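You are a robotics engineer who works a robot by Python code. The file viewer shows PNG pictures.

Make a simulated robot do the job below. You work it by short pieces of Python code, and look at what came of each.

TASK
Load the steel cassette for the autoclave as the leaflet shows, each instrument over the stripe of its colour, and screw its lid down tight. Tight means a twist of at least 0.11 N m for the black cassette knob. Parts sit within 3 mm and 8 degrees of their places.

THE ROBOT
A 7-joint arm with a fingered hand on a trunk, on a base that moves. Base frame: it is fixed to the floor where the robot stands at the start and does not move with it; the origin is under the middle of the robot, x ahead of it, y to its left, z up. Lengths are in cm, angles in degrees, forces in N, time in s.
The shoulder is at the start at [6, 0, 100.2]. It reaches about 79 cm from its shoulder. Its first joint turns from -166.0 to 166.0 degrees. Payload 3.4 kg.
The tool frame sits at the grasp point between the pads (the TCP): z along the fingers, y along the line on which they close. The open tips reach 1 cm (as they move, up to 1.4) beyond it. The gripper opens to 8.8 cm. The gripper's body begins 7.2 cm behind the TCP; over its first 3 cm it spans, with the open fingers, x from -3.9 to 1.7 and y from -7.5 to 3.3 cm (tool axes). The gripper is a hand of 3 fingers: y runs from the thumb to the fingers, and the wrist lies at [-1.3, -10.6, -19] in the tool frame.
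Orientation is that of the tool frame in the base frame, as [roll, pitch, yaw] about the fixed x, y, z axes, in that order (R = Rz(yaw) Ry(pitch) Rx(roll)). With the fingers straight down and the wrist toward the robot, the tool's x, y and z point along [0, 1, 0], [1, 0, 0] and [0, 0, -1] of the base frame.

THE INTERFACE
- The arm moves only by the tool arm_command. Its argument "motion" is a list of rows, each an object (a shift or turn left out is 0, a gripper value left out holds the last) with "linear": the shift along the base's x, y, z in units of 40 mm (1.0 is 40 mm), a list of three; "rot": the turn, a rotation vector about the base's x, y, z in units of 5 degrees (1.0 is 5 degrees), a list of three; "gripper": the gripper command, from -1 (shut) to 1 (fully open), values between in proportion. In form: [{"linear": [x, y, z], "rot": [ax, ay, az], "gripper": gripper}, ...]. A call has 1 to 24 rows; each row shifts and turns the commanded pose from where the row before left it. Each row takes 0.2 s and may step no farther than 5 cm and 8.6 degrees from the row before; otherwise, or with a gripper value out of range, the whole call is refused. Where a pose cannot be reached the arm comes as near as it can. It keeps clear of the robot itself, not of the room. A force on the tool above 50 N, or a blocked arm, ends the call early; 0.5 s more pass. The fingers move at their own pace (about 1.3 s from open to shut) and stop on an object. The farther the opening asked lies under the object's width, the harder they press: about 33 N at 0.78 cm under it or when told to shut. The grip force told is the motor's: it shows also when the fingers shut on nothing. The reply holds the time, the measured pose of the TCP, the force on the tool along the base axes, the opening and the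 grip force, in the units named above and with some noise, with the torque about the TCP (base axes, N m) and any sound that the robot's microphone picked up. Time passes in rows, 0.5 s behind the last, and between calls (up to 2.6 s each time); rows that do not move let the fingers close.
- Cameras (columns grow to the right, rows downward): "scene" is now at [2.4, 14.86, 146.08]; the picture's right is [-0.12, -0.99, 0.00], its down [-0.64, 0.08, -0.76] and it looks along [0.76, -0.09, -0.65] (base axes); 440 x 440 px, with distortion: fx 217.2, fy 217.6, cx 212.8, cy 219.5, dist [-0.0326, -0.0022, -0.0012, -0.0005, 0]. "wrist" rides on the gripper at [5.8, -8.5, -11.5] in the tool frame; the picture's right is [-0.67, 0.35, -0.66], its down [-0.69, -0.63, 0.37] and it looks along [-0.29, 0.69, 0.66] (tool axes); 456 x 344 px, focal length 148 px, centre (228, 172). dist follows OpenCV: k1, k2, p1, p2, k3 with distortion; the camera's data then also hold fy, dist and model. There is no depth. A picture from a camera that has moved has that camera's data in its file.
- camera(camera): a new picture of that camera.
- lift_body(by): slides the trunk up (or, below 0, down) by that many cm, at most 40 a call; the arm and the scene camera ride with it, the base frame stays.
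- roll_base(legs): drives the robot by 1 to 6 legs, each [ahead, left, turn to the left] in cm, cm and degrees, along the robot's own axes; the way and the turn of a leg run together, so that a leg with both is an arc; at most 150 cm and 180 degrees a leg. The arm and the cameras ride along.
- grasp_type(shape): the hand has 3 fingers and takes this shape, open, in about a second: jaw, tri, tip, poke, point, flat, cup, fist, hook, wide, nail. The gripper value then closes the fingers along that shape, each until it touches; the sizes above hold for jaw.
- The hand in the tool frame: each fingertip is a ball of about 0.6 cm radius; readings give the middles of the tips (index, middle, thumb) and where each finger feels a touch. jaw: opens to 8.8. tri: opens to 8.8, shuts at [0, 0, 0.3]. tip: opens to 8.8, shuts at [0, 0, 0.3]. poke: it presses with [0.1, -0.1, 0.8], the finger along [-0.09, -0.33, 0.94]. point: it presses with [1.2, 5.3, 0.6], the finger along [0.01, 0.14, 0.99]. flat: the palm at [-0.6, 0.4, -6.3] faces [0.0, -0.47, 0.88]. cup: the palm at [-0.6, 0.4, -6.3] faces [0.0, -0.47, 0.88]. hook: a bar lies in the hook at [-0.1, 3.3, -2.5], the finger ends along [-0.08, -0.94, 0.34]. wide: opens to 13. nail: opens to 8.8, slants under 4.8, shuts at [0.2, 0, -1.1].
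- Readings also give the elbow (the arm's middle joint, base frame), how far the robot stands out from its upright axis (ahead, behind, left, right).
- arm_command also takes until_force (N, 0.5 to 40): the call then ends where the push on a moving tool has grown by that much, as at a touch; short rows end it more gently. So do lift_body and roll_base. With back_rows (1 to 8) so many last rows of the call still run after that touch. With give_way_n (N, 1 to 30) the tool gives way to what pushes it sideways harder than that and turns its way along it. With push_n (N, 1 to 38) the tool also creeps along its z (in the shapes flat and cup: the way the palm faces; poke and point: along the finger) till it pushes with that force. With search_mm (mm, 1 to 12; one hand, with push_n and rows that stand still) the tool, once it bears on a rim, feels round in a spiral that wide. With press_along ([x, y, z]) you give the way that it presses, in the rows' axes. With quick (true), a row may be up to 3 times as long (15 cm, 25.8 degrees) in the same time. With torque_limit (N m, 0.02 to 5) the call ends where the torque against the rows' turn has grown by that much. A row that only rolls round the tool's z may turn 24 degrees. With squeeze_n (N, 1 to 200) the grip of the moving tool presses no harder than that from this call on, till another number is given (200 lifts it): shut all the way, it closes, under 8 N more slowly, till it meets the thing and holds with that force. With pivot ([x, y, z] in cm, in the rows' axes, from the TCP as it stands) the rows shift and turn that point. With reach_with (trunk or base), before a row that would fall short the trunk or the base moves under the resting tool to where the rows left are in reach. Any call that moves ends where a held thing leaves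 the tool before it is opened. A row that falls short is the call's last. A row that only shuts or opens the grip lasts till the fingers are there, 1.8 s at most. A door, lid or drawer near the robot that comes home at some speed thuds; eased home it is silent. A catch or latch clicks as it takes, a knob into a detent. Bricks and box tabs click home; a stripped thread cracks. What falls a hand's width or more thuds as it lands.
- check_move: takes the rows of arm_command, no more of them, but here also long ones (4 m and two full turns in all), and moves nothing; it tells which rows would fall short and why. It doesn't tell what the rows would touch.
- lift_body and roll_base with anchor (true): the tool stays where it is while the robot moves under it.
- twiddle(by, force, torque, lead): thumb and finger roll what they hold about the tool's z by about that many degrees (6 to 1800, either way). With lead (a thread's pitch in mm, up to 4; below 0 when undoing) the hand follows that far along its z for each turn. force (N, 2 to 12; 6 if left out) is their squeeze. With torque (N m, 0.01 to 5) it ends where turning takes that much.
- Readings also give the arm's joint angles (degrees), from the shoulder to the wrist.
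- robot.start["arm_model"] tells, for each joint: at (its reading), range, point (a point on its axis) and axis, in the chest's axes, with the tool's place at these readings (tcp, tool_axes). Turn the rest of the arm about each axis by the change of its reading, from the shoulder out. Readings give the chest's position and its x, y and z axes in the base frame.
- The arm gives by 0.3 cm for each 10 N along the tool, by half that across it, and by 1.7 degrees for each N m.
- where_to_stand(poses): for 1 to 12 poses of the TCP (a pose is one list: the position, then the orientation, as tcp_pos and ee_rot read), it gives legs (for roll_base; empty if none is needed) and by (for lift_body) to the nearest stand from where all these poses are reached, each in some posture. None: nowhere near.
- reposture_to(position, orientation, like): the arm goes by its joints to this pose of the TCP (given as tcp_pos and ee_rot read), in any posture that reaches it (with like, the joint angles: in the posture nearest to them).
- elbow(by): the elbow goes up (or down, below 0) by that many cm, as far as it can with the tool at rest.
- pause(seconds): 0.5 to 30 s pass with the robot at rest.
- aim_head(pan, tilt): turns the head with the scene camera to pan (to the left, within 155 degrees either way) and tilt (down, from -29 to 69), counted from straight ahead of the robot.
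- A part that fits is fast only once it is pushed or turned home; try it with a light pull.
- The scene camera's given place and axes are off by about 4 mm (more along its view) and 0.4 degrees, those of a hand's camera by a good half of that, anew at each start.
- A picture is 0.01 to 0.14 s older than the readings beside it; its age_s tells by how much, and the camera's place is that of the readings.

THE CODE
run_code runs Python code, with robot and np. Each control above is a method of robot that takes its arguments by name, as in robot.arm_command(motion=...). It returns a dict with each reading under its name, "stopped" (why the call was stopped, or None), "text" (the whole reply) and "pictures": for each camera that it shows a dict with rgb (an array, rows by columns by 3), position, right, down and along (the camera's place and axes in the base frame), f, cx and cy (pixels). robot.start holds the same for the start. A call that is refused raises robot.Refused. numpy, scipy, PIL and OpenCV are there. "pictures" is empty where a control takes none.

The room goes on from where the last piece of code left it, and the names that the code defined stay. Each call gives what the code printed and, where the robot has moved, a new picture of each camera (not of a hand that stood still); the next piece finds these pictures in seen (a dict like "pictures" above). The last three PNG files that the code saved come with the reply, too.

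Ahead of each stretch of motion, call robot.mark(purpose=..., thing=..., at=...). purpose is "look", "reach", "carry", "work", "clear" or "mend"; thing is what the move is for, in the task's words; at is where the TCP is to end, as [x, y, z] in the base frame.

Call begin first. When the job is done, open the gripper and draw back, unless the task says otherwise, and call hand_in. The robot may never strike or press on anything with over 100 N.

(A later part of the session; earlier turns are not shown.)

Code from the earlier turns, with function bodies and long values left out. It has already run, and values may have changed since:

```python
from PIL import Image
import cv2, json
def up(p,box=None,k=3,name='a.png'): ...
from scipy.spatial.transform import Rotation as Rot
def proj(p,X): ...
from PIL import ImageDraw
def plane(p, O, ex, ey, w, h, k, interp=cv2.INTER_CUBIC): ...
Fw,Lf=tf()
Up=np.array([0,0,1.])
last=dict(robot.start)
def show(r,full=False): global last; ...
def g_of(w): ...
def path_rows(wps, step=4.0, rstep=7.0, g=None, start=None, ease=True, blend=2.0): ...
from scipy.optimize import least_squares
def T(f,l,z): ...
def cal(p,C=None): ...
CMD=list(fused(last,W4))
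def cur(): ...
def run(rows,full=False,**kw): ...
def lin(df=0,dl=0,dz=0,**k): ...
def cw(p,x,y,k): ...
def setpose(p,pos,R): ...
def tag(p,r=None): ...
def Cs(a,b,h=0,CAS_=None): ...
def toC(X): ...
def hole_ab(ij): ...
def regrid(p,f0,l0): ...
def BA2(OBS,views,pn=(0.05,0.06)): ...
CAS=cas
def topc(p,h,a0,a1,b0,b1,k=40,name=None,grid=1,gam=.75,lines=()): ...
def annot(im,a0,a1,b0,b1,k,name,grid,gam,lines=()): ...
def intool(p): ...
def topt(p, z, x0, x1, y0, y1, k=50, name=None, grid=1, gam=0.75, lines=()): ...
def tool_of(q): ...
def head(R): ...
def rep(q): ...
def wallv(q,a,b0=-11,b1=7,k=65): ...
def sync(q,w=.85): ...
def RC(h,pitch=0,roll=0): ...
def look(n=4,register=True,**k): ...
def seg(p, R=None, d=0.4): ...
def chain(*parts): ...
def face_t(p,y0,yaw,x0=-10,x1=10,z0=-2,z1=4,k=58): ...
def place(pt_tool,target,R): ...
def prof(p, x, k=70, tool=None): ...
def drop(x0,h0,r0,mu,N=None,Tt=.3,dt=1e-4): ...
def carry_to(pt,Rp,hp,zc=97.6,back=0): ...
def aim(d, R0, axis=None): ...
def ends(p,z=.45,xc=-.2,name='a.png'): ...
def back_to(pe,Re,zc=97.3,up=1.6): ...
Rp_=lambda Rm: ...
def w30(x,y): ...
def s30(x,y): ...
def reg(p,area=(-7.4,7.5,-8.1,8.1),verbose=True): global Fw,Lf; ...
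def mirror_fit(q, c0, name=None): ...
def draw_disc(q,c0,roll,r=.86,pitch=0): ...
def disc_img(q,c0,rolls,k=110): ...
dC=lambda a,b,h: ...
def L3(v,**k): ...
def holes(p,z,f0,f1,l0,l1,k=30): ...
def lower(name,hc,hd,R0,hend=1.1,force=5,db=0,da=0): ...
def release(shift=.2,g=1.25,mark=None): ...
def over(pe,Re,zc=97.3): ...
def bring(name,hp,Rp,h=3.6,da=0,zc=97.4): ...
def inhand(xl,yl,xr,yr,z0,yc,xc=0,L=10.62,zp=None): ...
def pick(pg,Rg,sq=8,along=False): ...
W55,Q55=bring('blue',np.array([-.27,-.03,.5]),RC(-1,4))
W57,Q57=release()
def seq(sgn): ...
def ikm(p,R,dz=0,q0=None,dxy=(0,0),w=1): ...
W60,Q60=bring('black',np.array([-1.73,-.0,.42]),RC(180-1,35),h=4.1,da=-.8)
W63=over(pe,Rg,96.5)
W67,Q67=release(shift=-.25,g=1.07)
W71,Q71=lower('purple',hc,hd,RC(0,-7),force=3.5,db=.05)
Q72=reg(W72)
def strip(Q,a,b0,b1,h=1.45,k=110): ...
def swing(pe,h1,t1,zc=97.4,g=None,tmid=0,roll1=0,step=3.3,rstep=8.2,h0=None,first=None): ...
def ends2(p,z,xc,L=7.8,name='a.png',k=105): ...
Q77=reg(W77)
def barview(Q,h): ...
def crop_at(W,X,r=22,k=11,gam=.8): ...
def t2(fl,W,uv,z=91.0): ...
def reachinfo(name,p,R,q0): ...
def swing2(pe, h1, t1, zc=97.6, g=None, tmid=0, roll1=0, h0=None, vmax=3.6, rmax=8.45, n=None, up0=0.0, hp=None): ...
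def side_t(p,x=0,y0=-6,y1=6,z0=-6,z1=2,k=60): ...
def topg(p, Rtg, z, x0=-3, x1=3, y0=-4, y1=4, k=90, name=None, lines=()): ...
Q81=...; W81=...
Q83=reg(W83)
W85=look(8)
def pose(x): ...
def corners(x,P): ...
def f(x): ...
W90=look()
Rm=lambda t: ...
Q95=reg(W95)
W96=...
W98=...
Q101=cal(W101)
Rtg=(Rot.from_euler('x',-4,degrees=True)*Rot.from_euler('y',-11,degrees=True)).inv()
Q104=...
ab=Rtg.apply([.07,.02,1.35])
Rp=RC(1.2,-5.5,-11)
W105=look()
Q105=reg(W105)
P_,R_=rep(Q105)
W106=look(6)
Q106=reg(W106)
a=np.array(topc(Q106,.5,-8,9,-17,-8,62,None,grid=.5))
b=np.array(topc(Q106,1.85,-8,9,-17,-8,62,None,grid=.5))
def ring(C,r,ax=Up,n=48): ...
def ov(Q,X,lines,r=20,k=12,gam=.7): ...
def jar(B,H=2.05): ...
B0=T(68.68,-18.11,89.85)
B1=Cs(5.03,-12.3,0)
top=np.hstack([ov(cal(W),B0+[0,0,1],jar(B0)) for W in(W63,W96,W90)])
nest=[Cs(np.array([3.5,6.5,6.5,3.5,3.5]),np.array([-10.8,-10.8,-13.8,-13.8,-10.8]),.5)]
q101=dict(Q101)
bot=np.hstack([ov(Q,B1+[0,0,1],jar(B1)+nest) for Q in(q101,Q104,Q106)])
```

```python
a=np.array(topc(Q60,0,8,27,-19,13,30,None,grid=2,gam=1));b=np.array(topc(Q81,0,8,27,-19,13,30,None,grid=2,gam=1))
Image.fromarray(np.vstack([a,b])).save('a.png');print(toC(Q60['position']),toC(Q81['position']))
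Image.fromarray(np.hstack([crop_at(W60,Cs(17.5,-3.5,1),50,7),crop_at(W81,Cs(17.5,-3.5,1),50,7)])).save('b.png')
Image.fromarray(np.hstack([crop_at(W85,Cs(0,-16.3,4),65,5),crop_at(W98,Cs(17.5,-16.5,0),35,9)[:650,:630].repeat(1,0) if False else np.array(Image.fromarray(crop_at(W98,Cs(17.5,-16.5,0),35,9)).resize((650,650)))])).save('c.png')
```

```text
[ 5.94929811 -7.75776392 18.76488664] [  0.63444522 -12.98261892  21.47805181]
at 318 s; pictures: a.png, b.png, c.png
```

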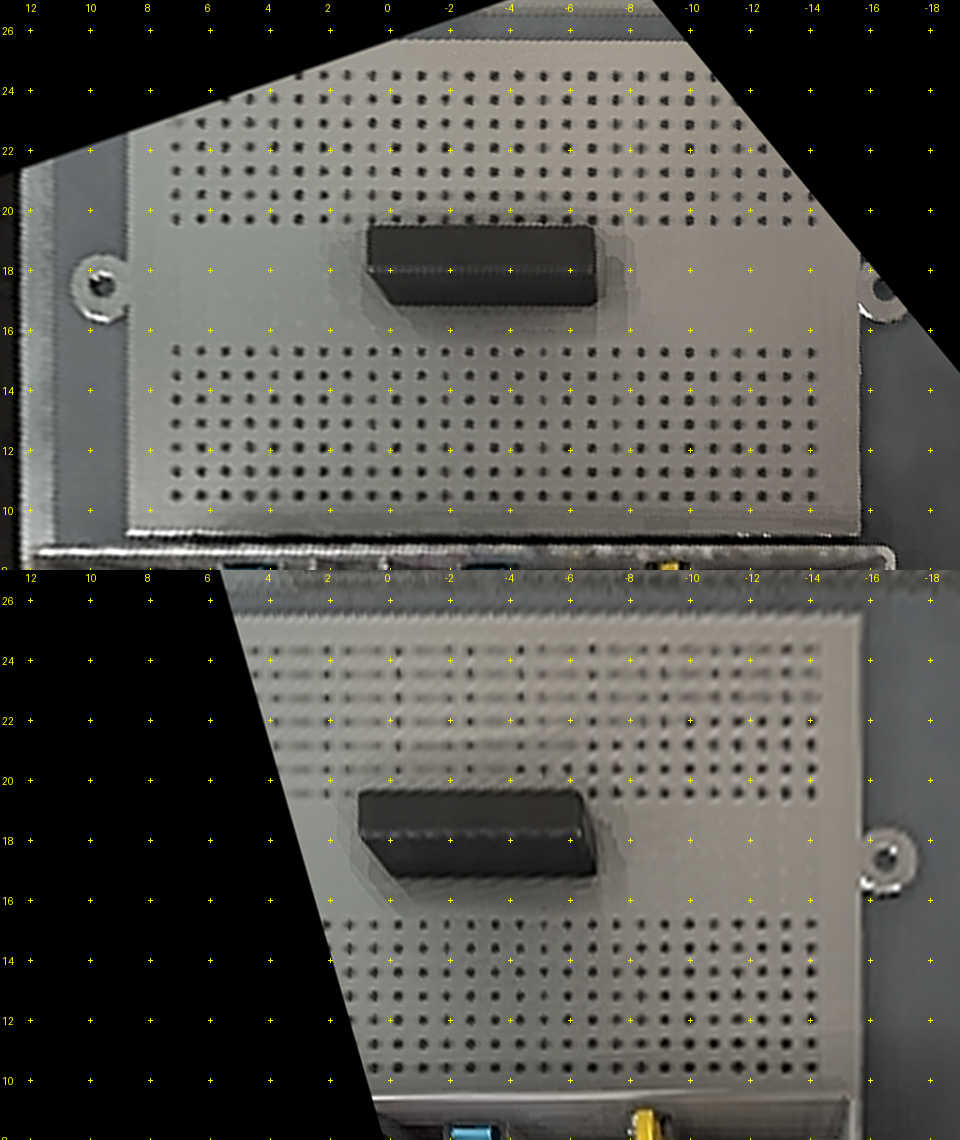

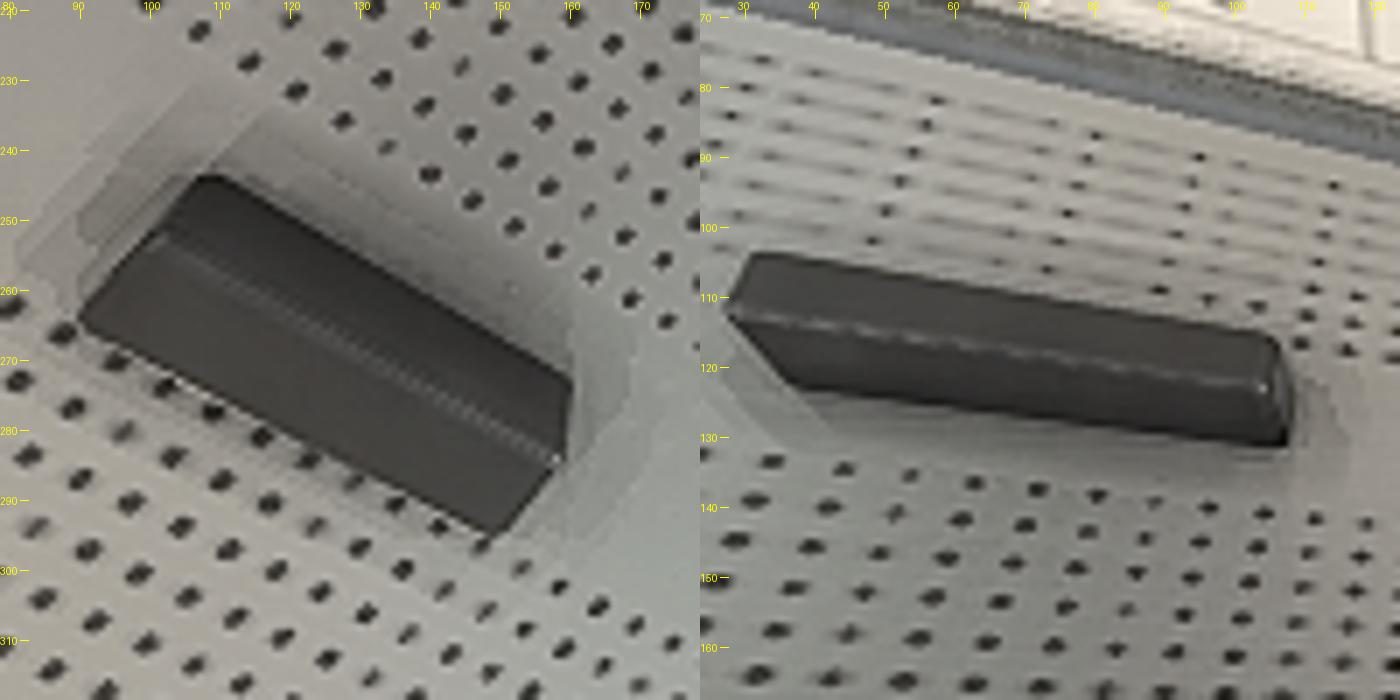

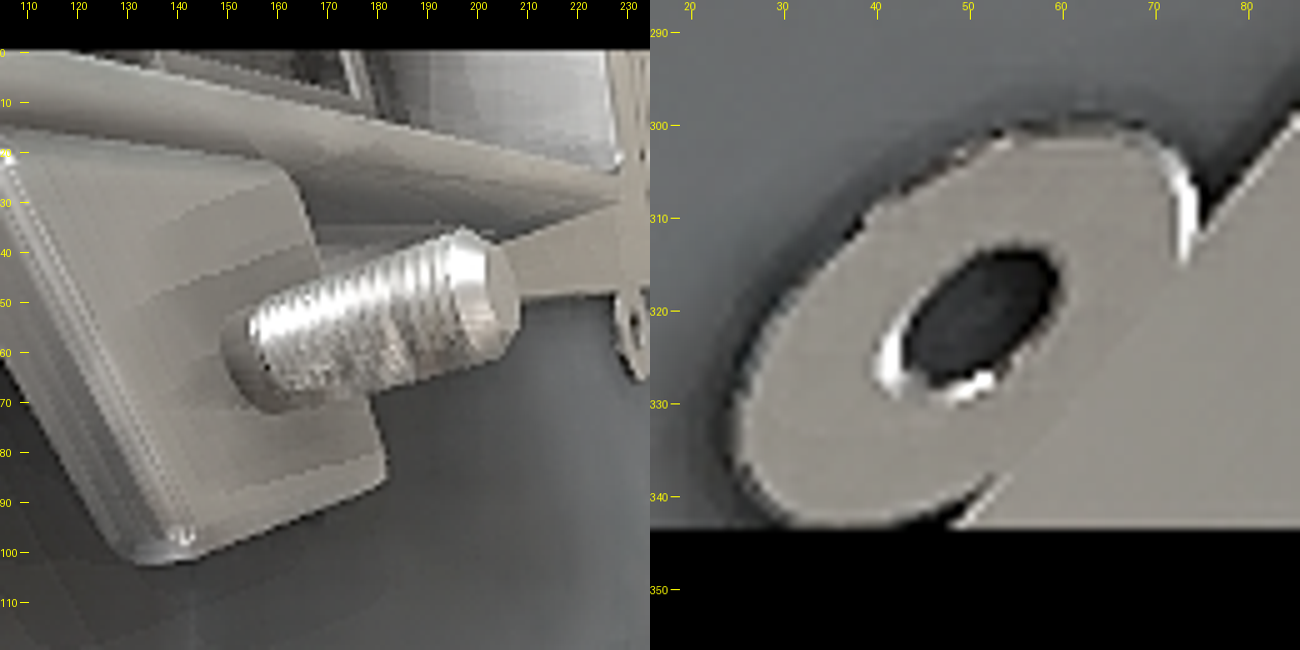

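```python
LID=Cs(17.6,-3.42,-.17)
Rg=RC(0,3);pg=place([-.1,-.08,.3],LID+[0,0,1.05],Rg);pe=pg+[0,0,2.4]
robot.mark(purpose='reach',thing='lid',at=list(pg.round(1)))
r=show(robot.grasp_type(shape='jaw'))
rows=swing2(pe,CAS[3],3,96.2,g=g_of(2.2),vmax=3.2,rmax=6)
if rows:
    rows[0]['gripper']=g_of(2.2)
    r=run(rows);print(last['elbow'])
    W107=look(6);up(W107,None,2.2,'c.png');Q107=reg(W107);topc(Q107,1.7,13,22,-10,3,75,'a.png',grid=1,gam=.8);topc(Q107,-.17,8,27,-19,13,36,'b.png',grid=2,gam=1);rep(Q107)
```

```text
t 319.2 stop None p [51.46, 14.45, 95.37] r [174.3, 11.4, 107.2] F [0.4, 0.0, 0.3] T [0.01, -0.04, -0.01] w 7.77 gf 0.1 
   tips [[0.5, 4.9, 0.26], [-0.89, 4.25, 0.4], [0.04, -4.92, 0.11]] q [9.2, -15.0, 41.7, 132.7, -28.4, 21.8, 36.4] 
8 rows every row is in reach max rot 2.87
t 322.5 stop None p [65.33, 28.37, 93.41] r [-176.9, -0.1, 106.9] F [-0.2, 0.1, 0.6] T [-0.03, -0.01, 0.0] w 2.3 gf 0.1 
   tips [[0.5, 1.67, 0.32], [-0.91, 1.73, 0.3], [-0.12, -1.8, 0.32]] q [-7.9, 39.6, 41.3, 75.8, -50.2, 47.1, 45.1] {"joints allow a turn about the tool's z of": [60.0, -80.0]}
   FL [70.88  7.54 93.52] err [-0.15  0.24 -0.11] [ 0.07  0.09 -0.03]
[35.69, 1.97, 118.83]
reg: few inliers 5
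tool in C [17.59 -3.1   3.52] head -0.0 tilt [-3.07  0.09] | cmd [17.66 -3.26  3.55] -0.0
at 322 s; pictures: scene, wrist, c.png, a.png, b.png
```

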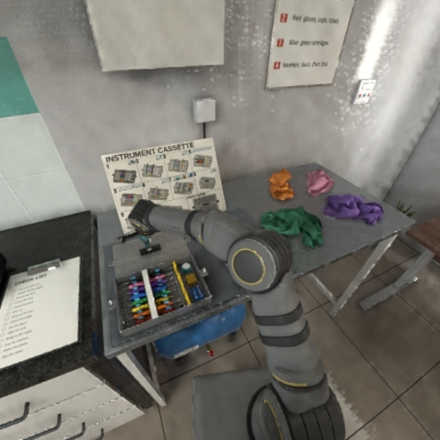

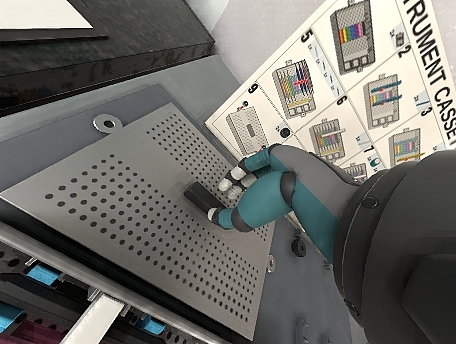

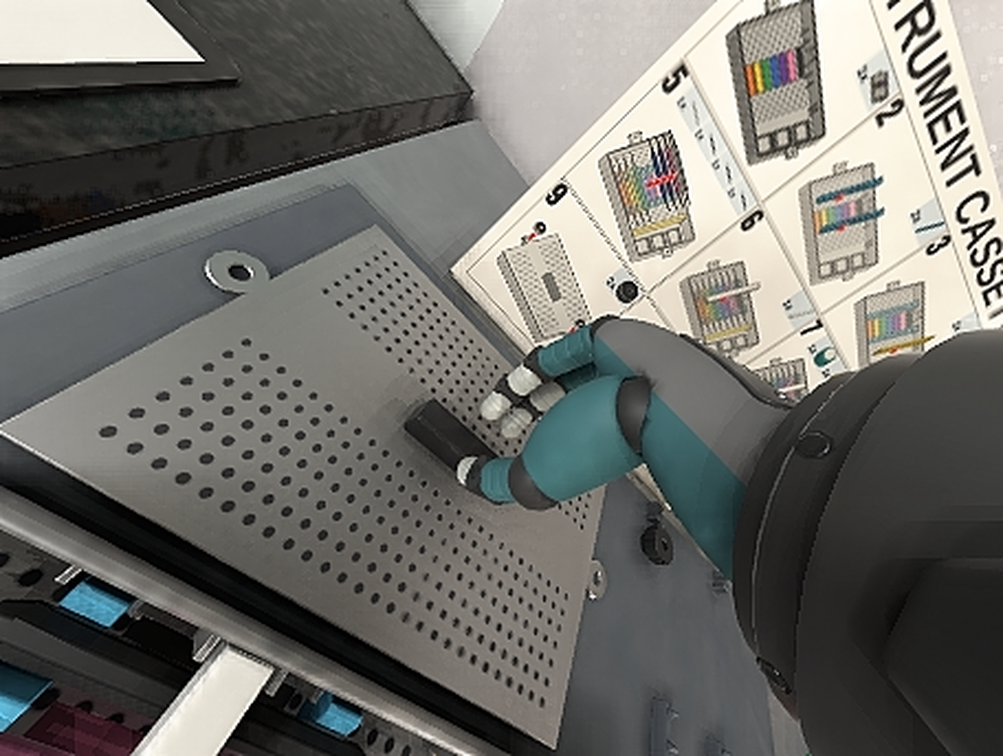

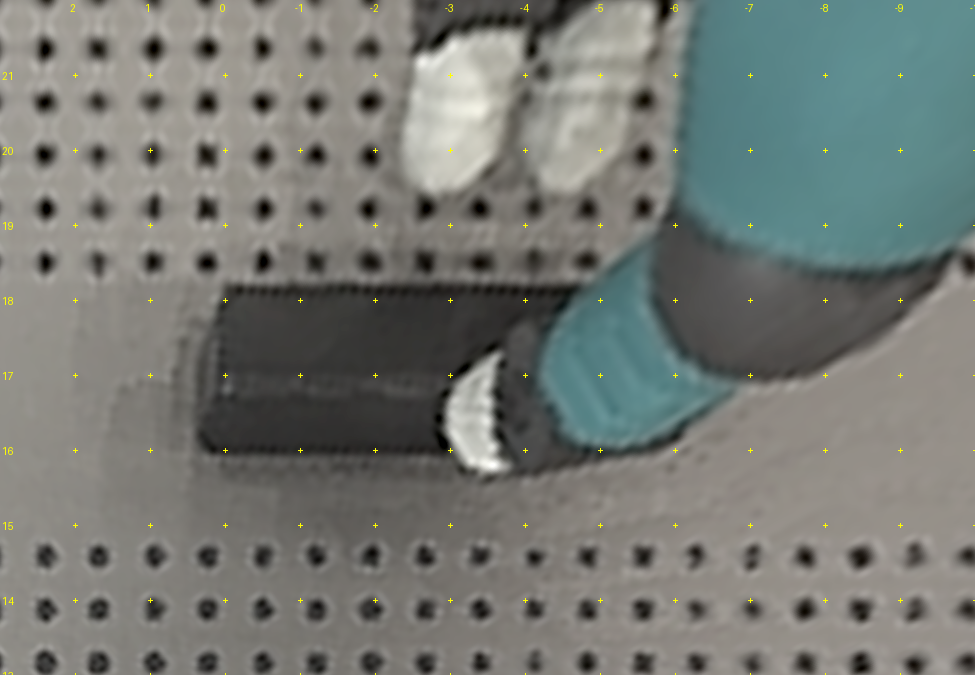

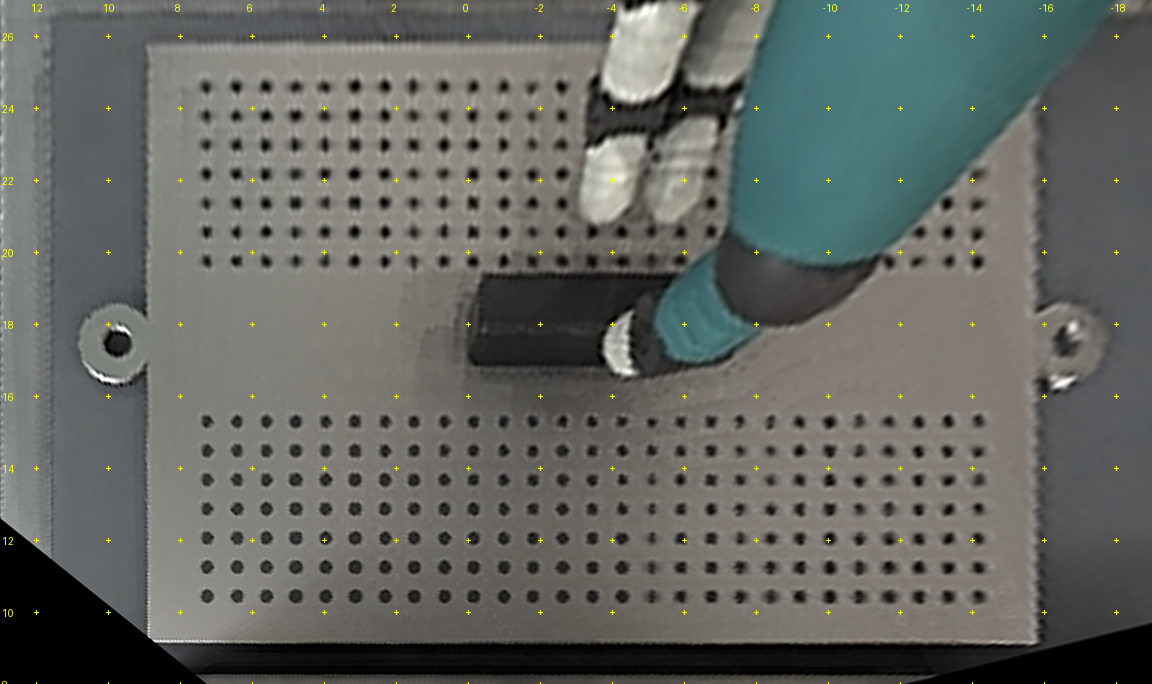

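```python
def stud(Q,a,b,h0=3.4,h1=5.2,r=.3):
    C0,C1=Cs(a,b,h0),Cs(a,b,h1);return [ring(C0,r),ring(C1,r*.75),[C0,C1]]
SL=[0,9.6];SR=[0,-16.3]
top=np.hstack([ov(Q,Cs(*SL,4.3),stud(Q,*SL),16,11,.9) for Q in(Q57,Q72,Q71,Q55)])
bot=np.hstack([ov(Q,Cs(*SR,4.3),stud(Q,*SR),16,11,.9) for Q in(Q60,Q67,Q81,Q83)])
Image.fromarray(np.vstack([top,bot])).save('a.png')
```

```text
at 322 s; pictures: a.png
```

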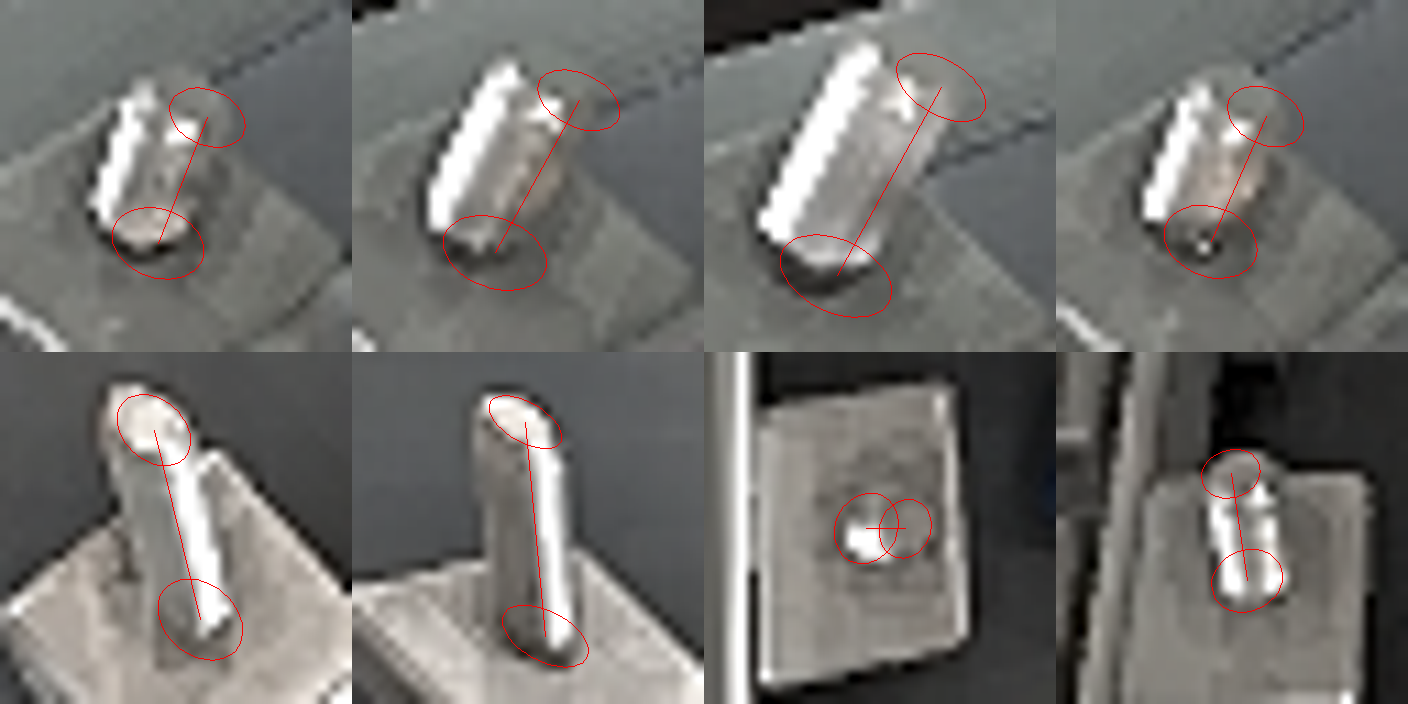

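```python
SL=[0,9.8];SR=[0,-16.38]
top=np.hstack([ov(Q,Cs(*SL,4.3),stud(Q,*SL,3.42,5.2,.37),16,11,.9) for Q in(Q57,Q72,Q71,Q55)])
bot=np.hstack([ov(Q,Cs(*SR,4.3),stud(Q,*SR,3.42,5.2,.37),16,11,.9) for Q in(Q60,Q67,Q81,Q83)])
Image.fromarray(np.vstack([top,bot])).save('a.png')
ims=[np.array(topc(Q107,0,16,19,8.2,11.2,160,None,grid=.5,gam=1)),np.array(topc(Q107,0,16,19,-18,-15,160,None,grid=.5,gam=1)),np.array(topc(cal(W98),0,16,19,-18,-15,160,None,grid=.5,gam=1))]
Image.fromarray(np.hstack(ims)).save('b.png');print(toC(Q107['position']))
```

```text
[ 9.43102505  3.0278385  15.40277983]
at 322 s; pictures: a.png, b.png
```

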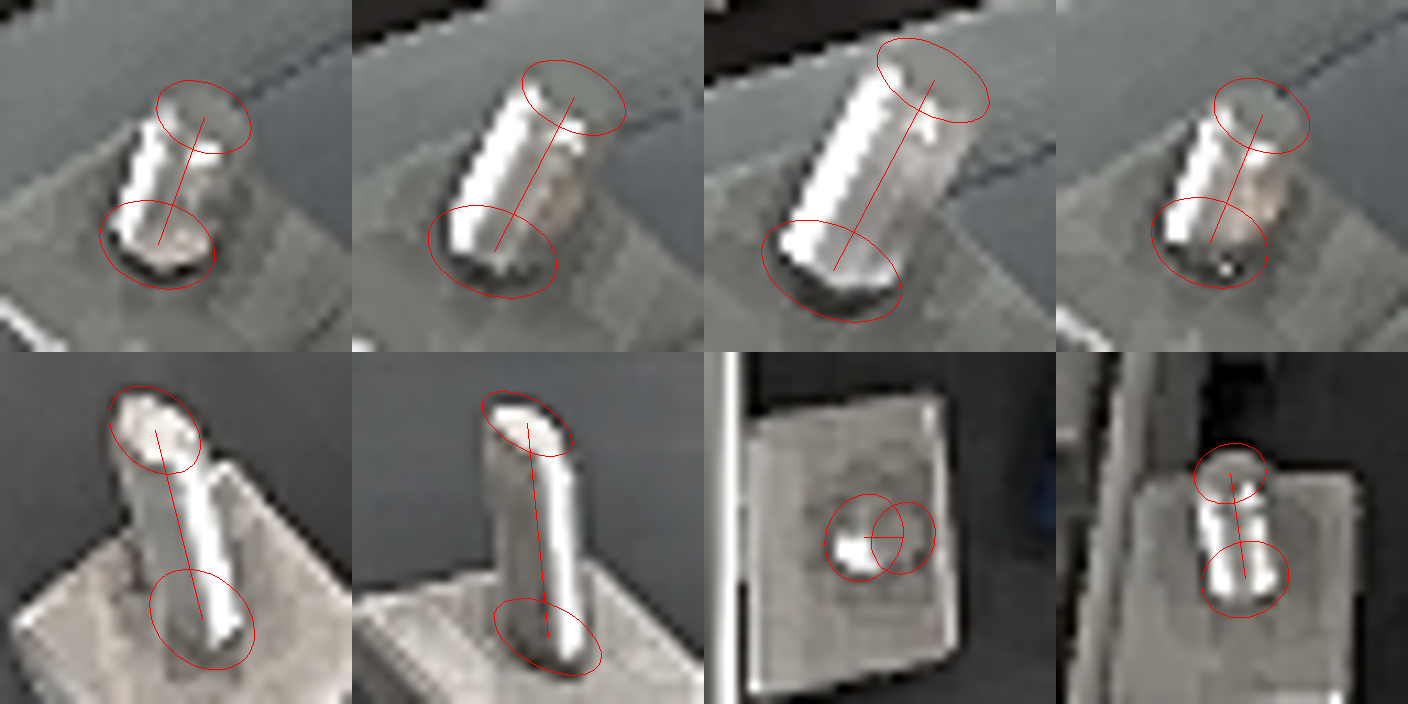

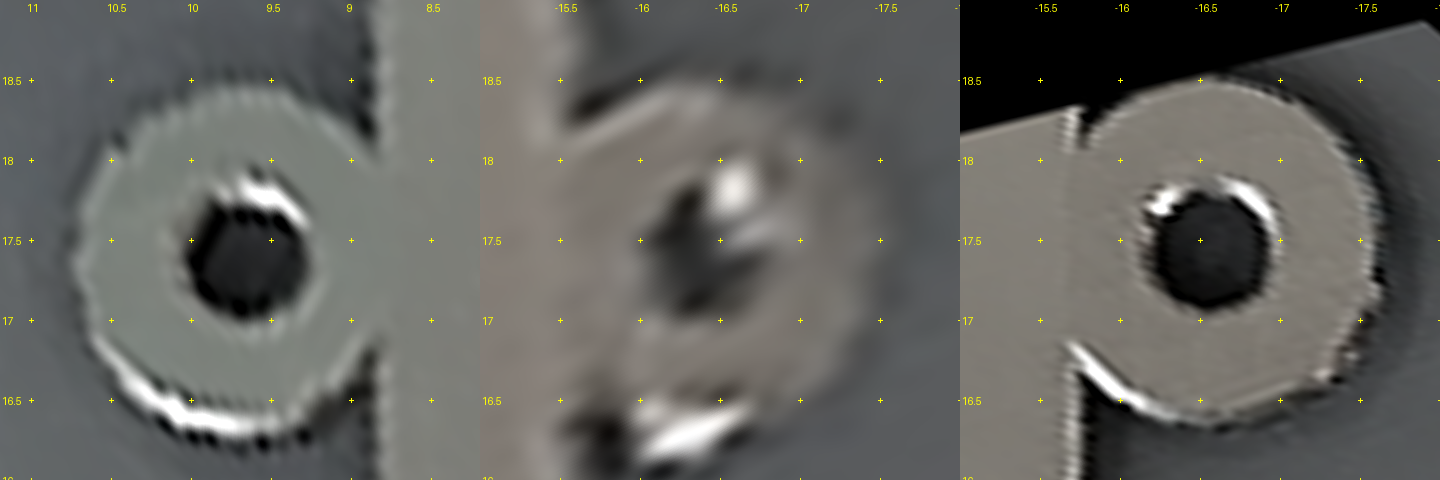

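```python
SL=[0,9.76];SR=[0,-16.42]
CMD[0]=CMD[0]+.7*(W107['tcp'][0]-CMD[0])
LID=Cs(17.47,-3.4,-.06)
pg=place([-.1,-.08,.3],LID+[0,0,.98],Rg)
W108=pick(pg,Rg,sq=22)
if W108 is None:W108=look()
Rtl=Rot.from_euler('x',-3,degrees=True)
topg(W108,Rtl,1.28,-15,15,-9,9,38,name='a.png');print(toC(W108['tcp'][0]))
```

```text
t 324.1 stop None p [65.41, 28.27, 91.43] r [-176.9, -0.1, 106.9] F [-0.3, -0.3, 0.3] T [-0.04, 0.0, 0.03] w 2.3 gf 0.1 
   tips [[0.5, 1.67, 0.32], [-0.91, 1.73, 0.3], [-0.12, -1.8, 0.32]] q [-8.3, 40.5, 39.5, 78.1, -51.6, 44.0, 47.1] {"joints allow a turn about the tool's z of": [60.0, -80.0]}
   FL [70.91  7.33 91.36] err [0.01 0.   0.08] [ 0.06  0.14 -0.04]
depth err [ 0.03  0.   -0.13]
t 325.3 stop None p [65.47, 28.12, 91.4] r [-176.9, -0.1, 106.9] F [-0.7, -1.2, 0.3] T [0.0, -0.02, -0.05] w 1.22 gf 22.2 
   tips [[0.75, 1.07, 0.34], [-0.94, 1.06, 0.11], [0.02, -1.21, 0.19]] q [-8.3, 40.5, 39.4, 78.2, -51.7, 43.9, 47.2] {'mean force': [0.17, -0.09, 0.05], 'touch': [[0.68, 0.63, 0.22], [-0.96, 0.69, 0.26], [0.01, -0.9, 0.22]], "joints allow a turn about the tool's z of": [60.0, -80.0]}
   FL [70.92  7.21 91.31] err [ 0.02 -0.11  0.01] [ 0.04  0.13 -0.06]
tcp [70.91  7.2  91.32] aim [70.89  7.32 91.27]
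[17.58102761 -3.42418033  1.26488382]
at 325 s; pictures: scene, wrist, a.png
```

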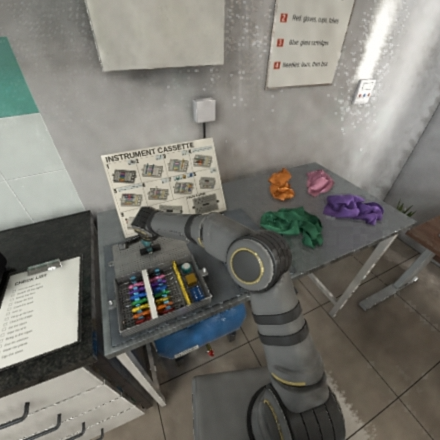

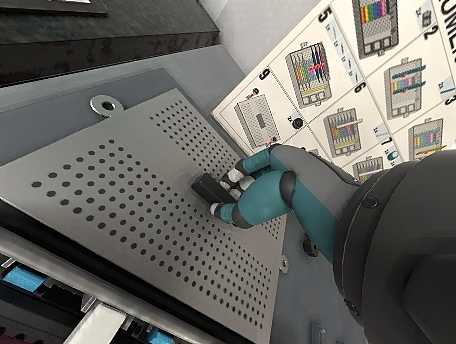

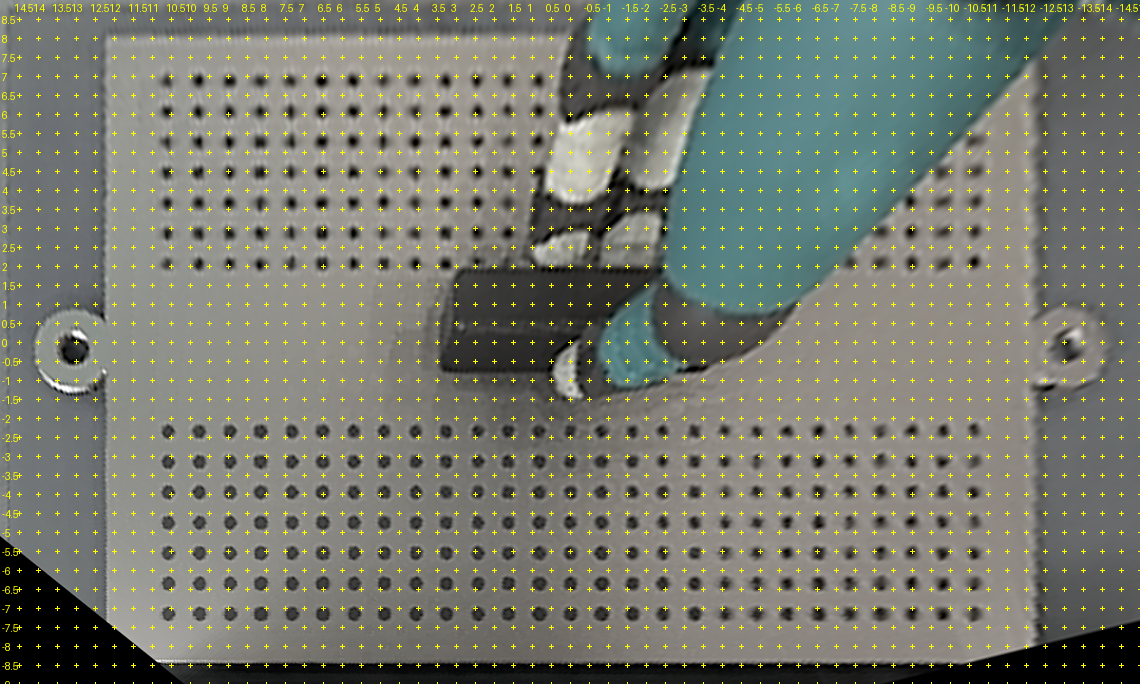

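```python
LG=np.array([(i*.817,s*(2.205+.801*k),0) for i in range(-13,14) for s in(1,-1) for k in range(7)])
LP=[np.array([0,-.05,1.28]),Rtl]   # lid top centre and axes in the tool frame
def lidfit(W,verbose=True):
    q=intool(W);g=W['rgb'].astype(np.float32).mean(2)
    p,R=LP
    for it in range(4):
        k=30;im=plane(dict(q,rgb=g),p+R.apply([12,8,0]),R.apply([-1,0,0]),R.apply([0,-1,0]),24,16,k)
        d=cv2.GaussianBlur(im,(0,0),9)-cv2.GaussianBlur(im,(0,0),3.2);d=d/(cv2.GaussianBlur(im,(0,0),9)+5)
        mx=(d==cv2.dilate(d,np.ones((13,13))))&(d>.06);v,u=np.nonzero(mx);P=[]
        for a,b in zip(u,v):
            if a<6 or b<6 or a>=im.shape[1]-6 or b>=im.shape[0]-6:continue
            w=np.clip(d[b-5:b+6,a-5:a+6]-d[b,a]*.4,0,None);yy,xx=np.mgrid[-5:6,-5:6];P.append([12-(a+.5+(w*xx).sum()/w.sum())/k,8-(b+.5+(w*yy).sum()/w.sum())/k,0])
        P=np.array(P);D=np.linalg.norm(P[:,None]-LG[None],axis=2);j=D.argmin(1);dm=D.min(1)
        ok=(dm<[.35,.25,.12,.08][it])&((P[:,1]<0)|(P[:,0]>1.5))
        if it==0:ok&=np.abs(P[:,0])<7
        uv=proj(q,p+R.apply(P[ok]));X=LG[j[ok]]
        def f(x):return ((proj(q,p+x[:3]+(R*Rot.from_rotvec(x[3:])).apply(X))-uv).ravel())/.2
        s=least_squares(f,np.zeros(6),loss='soft_l1');p,R=p+s.x[:3],R*Rot.from_rotvec(s.x[3:])
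    LP[0],LP[1]=p,R
    if verbose:print('lid n',ok.sum(),'res px',round(np.median(np.abs(s.fun))*.2,2),'centre',p.round(3),'rot vs start',np.degrees((Rtl.inv()*R).as_rotvec()).round(2))
    return p,R
lidfit(W108);LP0=[LP[0].copy(),LP[1]]
p0,R0=cur();c0=toC(p0);Rp=RC(0,3)
pe=Cs(2.5+.12,-3.33,5.15+.7+.2+1.28)
robot.mark(purpose='carry',thing='lid',at=list(Cs(.12,-3.33,4.95).round(1)))
rows=[lin(dz=.3),lin(dz=.6)]+path_rows([(p0+[0,0,4.9],None),(Cs(c0[0]-1.5,c0[1],7.2),None),(Cs(c0[0]-5,-3.35,7.5),Rp),(pe,Rp)],step=2.4,start=(p0+[0,0,.9],R0))
t=robot.check_move(motion=rows)['text'];print(len(rows),t)
if t.startswith('every'):
    r=run(rows+[{},{}]);print(last['elbow'])
    W109=look(6);lidfit(W109);up(W109,None,2.2,'c.png');topg(W109,LP[1],LP[1].inv().apply(LP[0])[2],-15,15,-9,9,38,name='a.png')
```

```text
lid n 272 res px 0.07 centre [-0.026 -0.071  1.301] rot vs start [-0.2  -0.09 -0.03]
12 every row is in reach
fingertips at the last pose, as now bent (base frame): [[51.9, 24.8, 97.1], [52.5, 23.2, 97.1], [50.0, 23.5, 97.3]]
t 328.3 stop None p [51.27, 23.77, 97.24] r [-177.0, 0.0, 106.9] F [-0.2, -0.5, -3.8] T [-0.03, 0.01, 0.0] w 1.09 gf 22.0 
   tips [[0.78, 0.97, 0.37], [-0.85, 1.22, 0.36], [0.12, -1.23, 0.26]] q [10.7, 1.5, 53.4, 112.8, -25.2, 37.6, 41.7] {'mean force': [-0.13, -0.26, -3.21], 'touch': [[0.73, 0.69, 0.32], [-0.9, 0.83, 0.29], [0.12, -0.98, 0.21]], "joints allow a turn about the tool's z of": [110.0, -150.0]}
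   FL [56.06  7.31 97.29] err [ 0.11 -0.11 -0.1 ] [ 0.03  0.02 -0.06]
[20.88, -0.45, 126.2]
lid n 271 res px 0.07 centre [ 0.043 -0.075  1.351] rot vs start [ 1.72  1.63 -3.34]
at 328 s; pictures: scene, wrist, c.png, a.png
```

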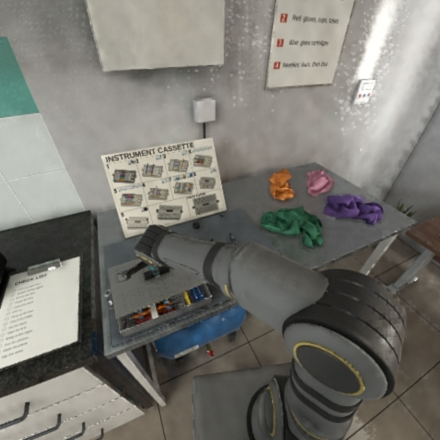

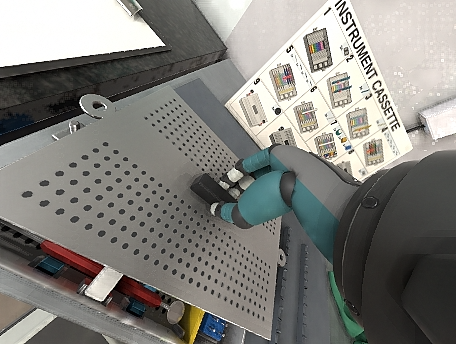

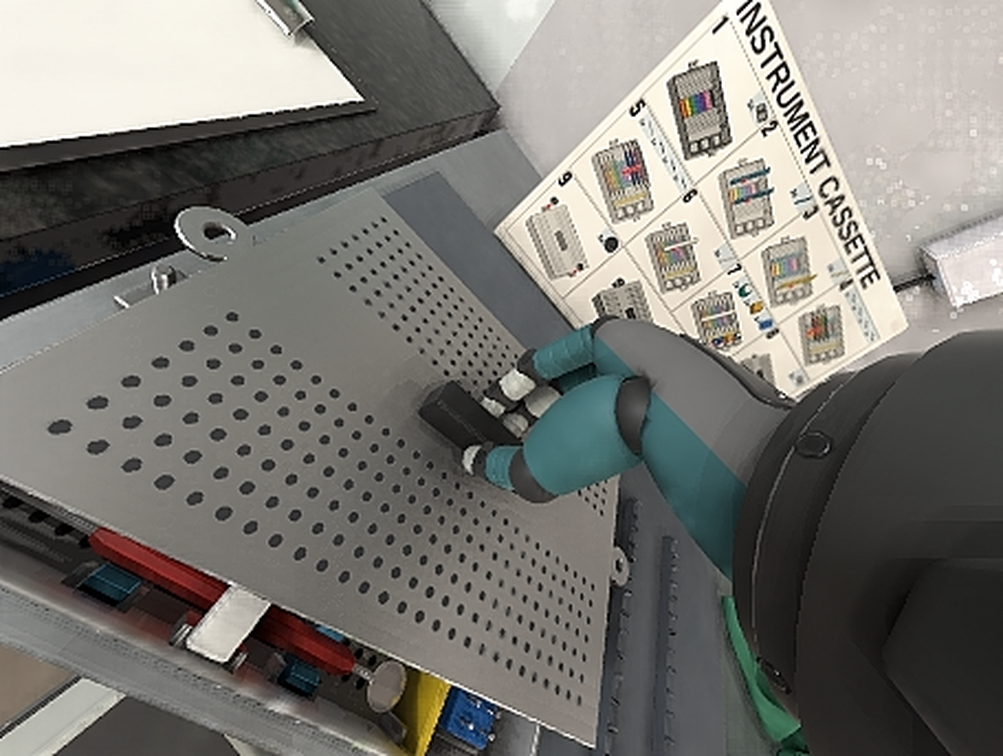

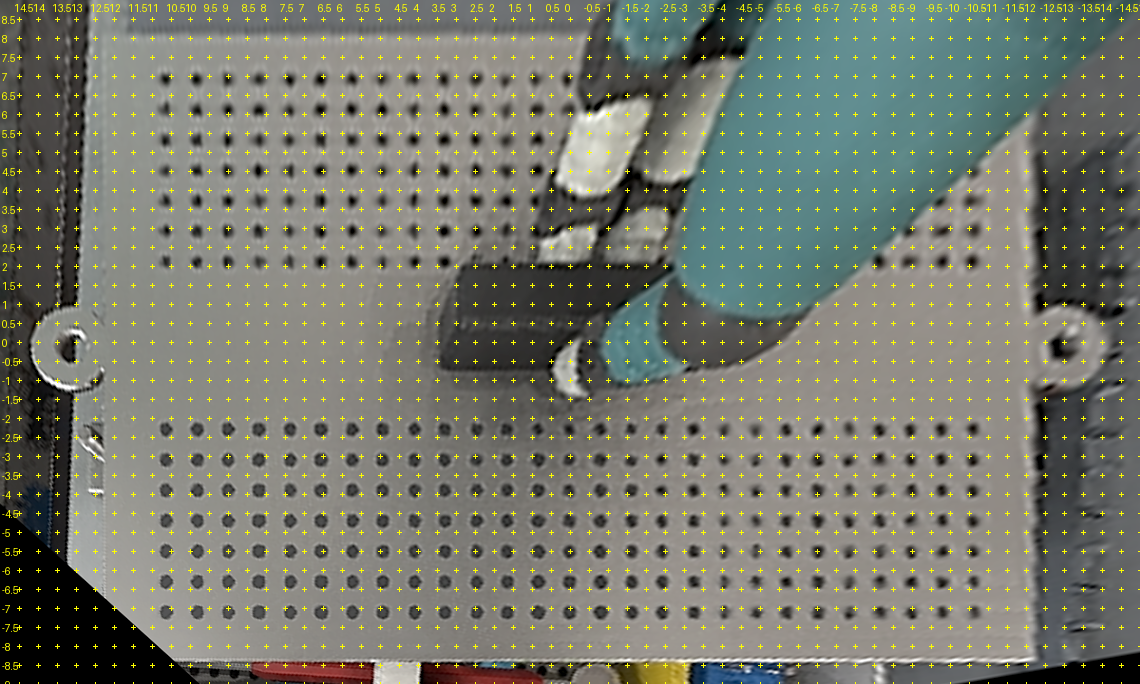

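```python
Q109=cal(W109);P_,R_=rep(Q109)
def lidC(Q):
    P_,R_=tool_of(Q);p,R=LP
    out=[toC(P_+R_.apply(p+R.apply(q))) for q in([13.08,0,0],[-13.08,0,0],[0,8.2,0],[0,-8.2,0])]
    print('ears',out[0].round(2),out[1].round(2),'back/front h',out[2][2].round(2),out[3][2].round(2));return out
lidC(Q109)
a=np.array(topc(Q109,3.45,-10,-4,-17,10,50,None,grid=1,gam=.8,lines=[[(-8,-15),(-8,8.3)],[(-8.25,-15),(-8.25,8.3)]]))
b=np.array(topc(Q77,3.45,-10,-4,-17,10,50,None,grid=1,gam=.8,lines=[[(-8,-15),(-8,8.3)],[(-8.25,-15),(-8.25,8.3)]]))
c=np.array(topc(Q95,3.45,-10,-4,-17,10,50,None,grid=1,gam=.8,lines=[[(-8,-15),(-8,8.3)],[(-8.25,-15),(-8.25,8.3)]]))
Image.fromarray(np.vstack([a,b,c])).save('a.png')
Image.fromarray(ov(Q109,Cs(*SL,5),stud(Q109,*SL,3.42,5.15,.33),25,14,.9)).save('b.png')
```

```text
tool in C [ 2.72 -3.47  7.26] head -0.02 tilt [-3.    0.02] | cmd [ 2.65 -3.36  7.31] 0.0
ears [1.82 9.63 6.3 ] [  3.32 -16.48   5.53] back/front h 5.68 6.15
at 328 s; pictures: a.png, b.png
```

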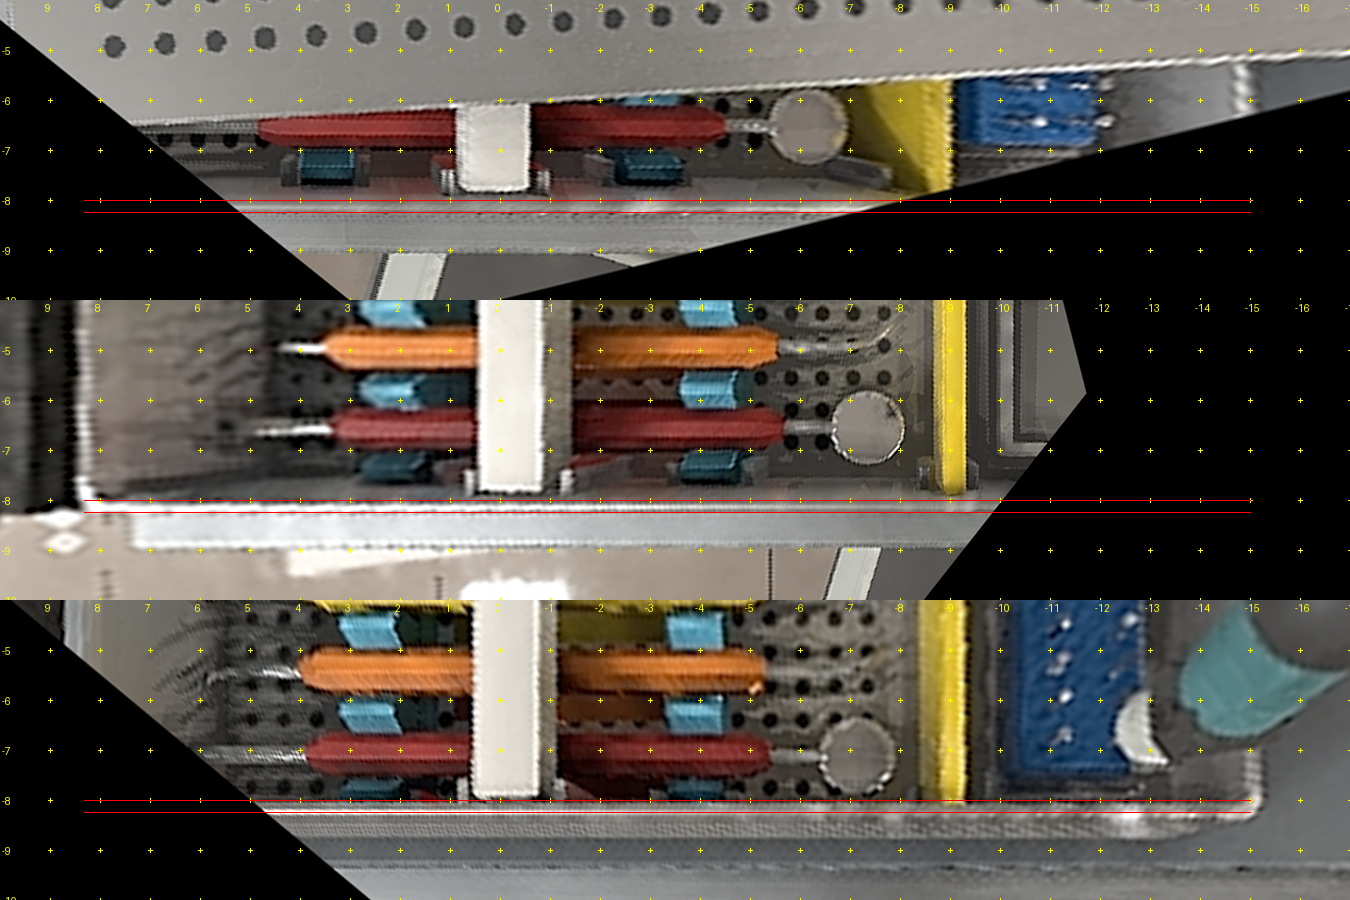

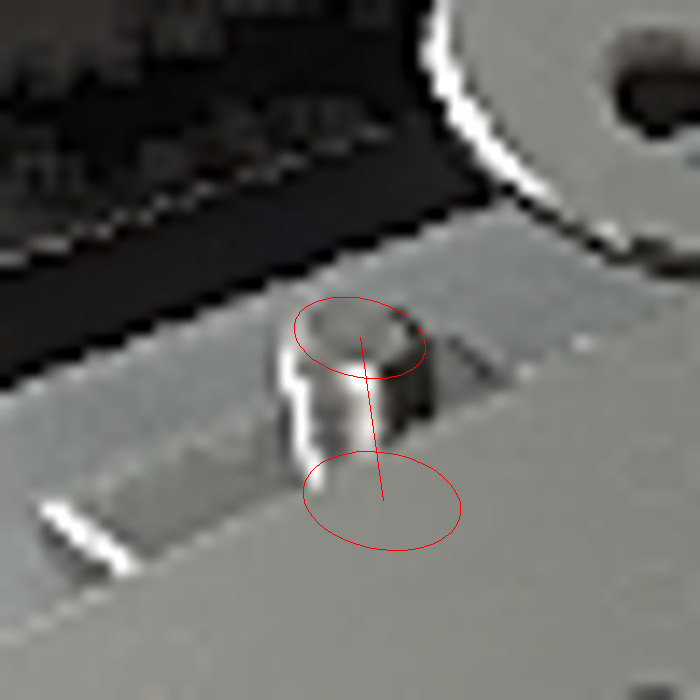

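```python
def lidgoal(a,h,b=-3.33,dyaw=0):
    R=RC(dyaw)*LP[1].inv();return place(LP[0],Cs(a,b,h),R),R
sync(Q109,.9)
p1,R1=lidgoal(1.7,6.0);p2,R2=lidgoal(0,5.9);p3,R3=lidgoal(0,5.65)
r=run(chain((p1,R1,.6),(p2,R2,.7),(p3,R3,.3))+[{}],until_force=3)
W110=look(6);lidfit(W110);Q110=cal(W110);rep(Q110);lidC(Q110)
Image.fromarray(np.hstack([ov(Q110,Cs(*SL,5),stud(Q110,*SL,3.42,5.15,.33),25,14,.9),ov(Q110,Cs(*SR,5),stud(Q110,*SR,3.42,5.15,.33),14,25,.9)])).save('b.png')
```

```text
t 330.1 stop None p [48.66, 23.18, 97.09] r [-178.7, 1.3, 103.5] F [0.6, 1.2, -3.2] T [-0.01, -0.06, 0.13] w 1.01 gf 21.8 
   tips [[0.81, 0.87, 0.38], [-0.85, 1.22, 0.36], [0.07, -1.35, 0.17]] q [8.8, -6.2, 53.1, 118.8, -23.7, 36.9, 47.0] {'touch': [[0.7, 0.61, 0.34], [-0.88, 0.97, 0.29], [0.06, -0.88, 0.23]], "joints allow a turn about the tool's z of": [120.0, -170.0]}
   FL [53.38  7.52 97.07] err [-0.05  0.1   0.01] [ 0.24  0.11 -0.06]
lid n 10 res px 0.18 centre [ 0.102 -0.215  1.205] rot vs start [ 4.12  2.29 -2.43]
tool in C [ 0.01 -3.27  7.06] head -3.42 tilt [-1.4  -1.26] | cmd [ 0.09 -3.32  7.  ] -3.4
ears [-0.    9.89  6.08] [ -0.45 -16.26   5.64] back/front h 5.51 6.21
at 330 s; pictures: scene, wrist, b.png
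```

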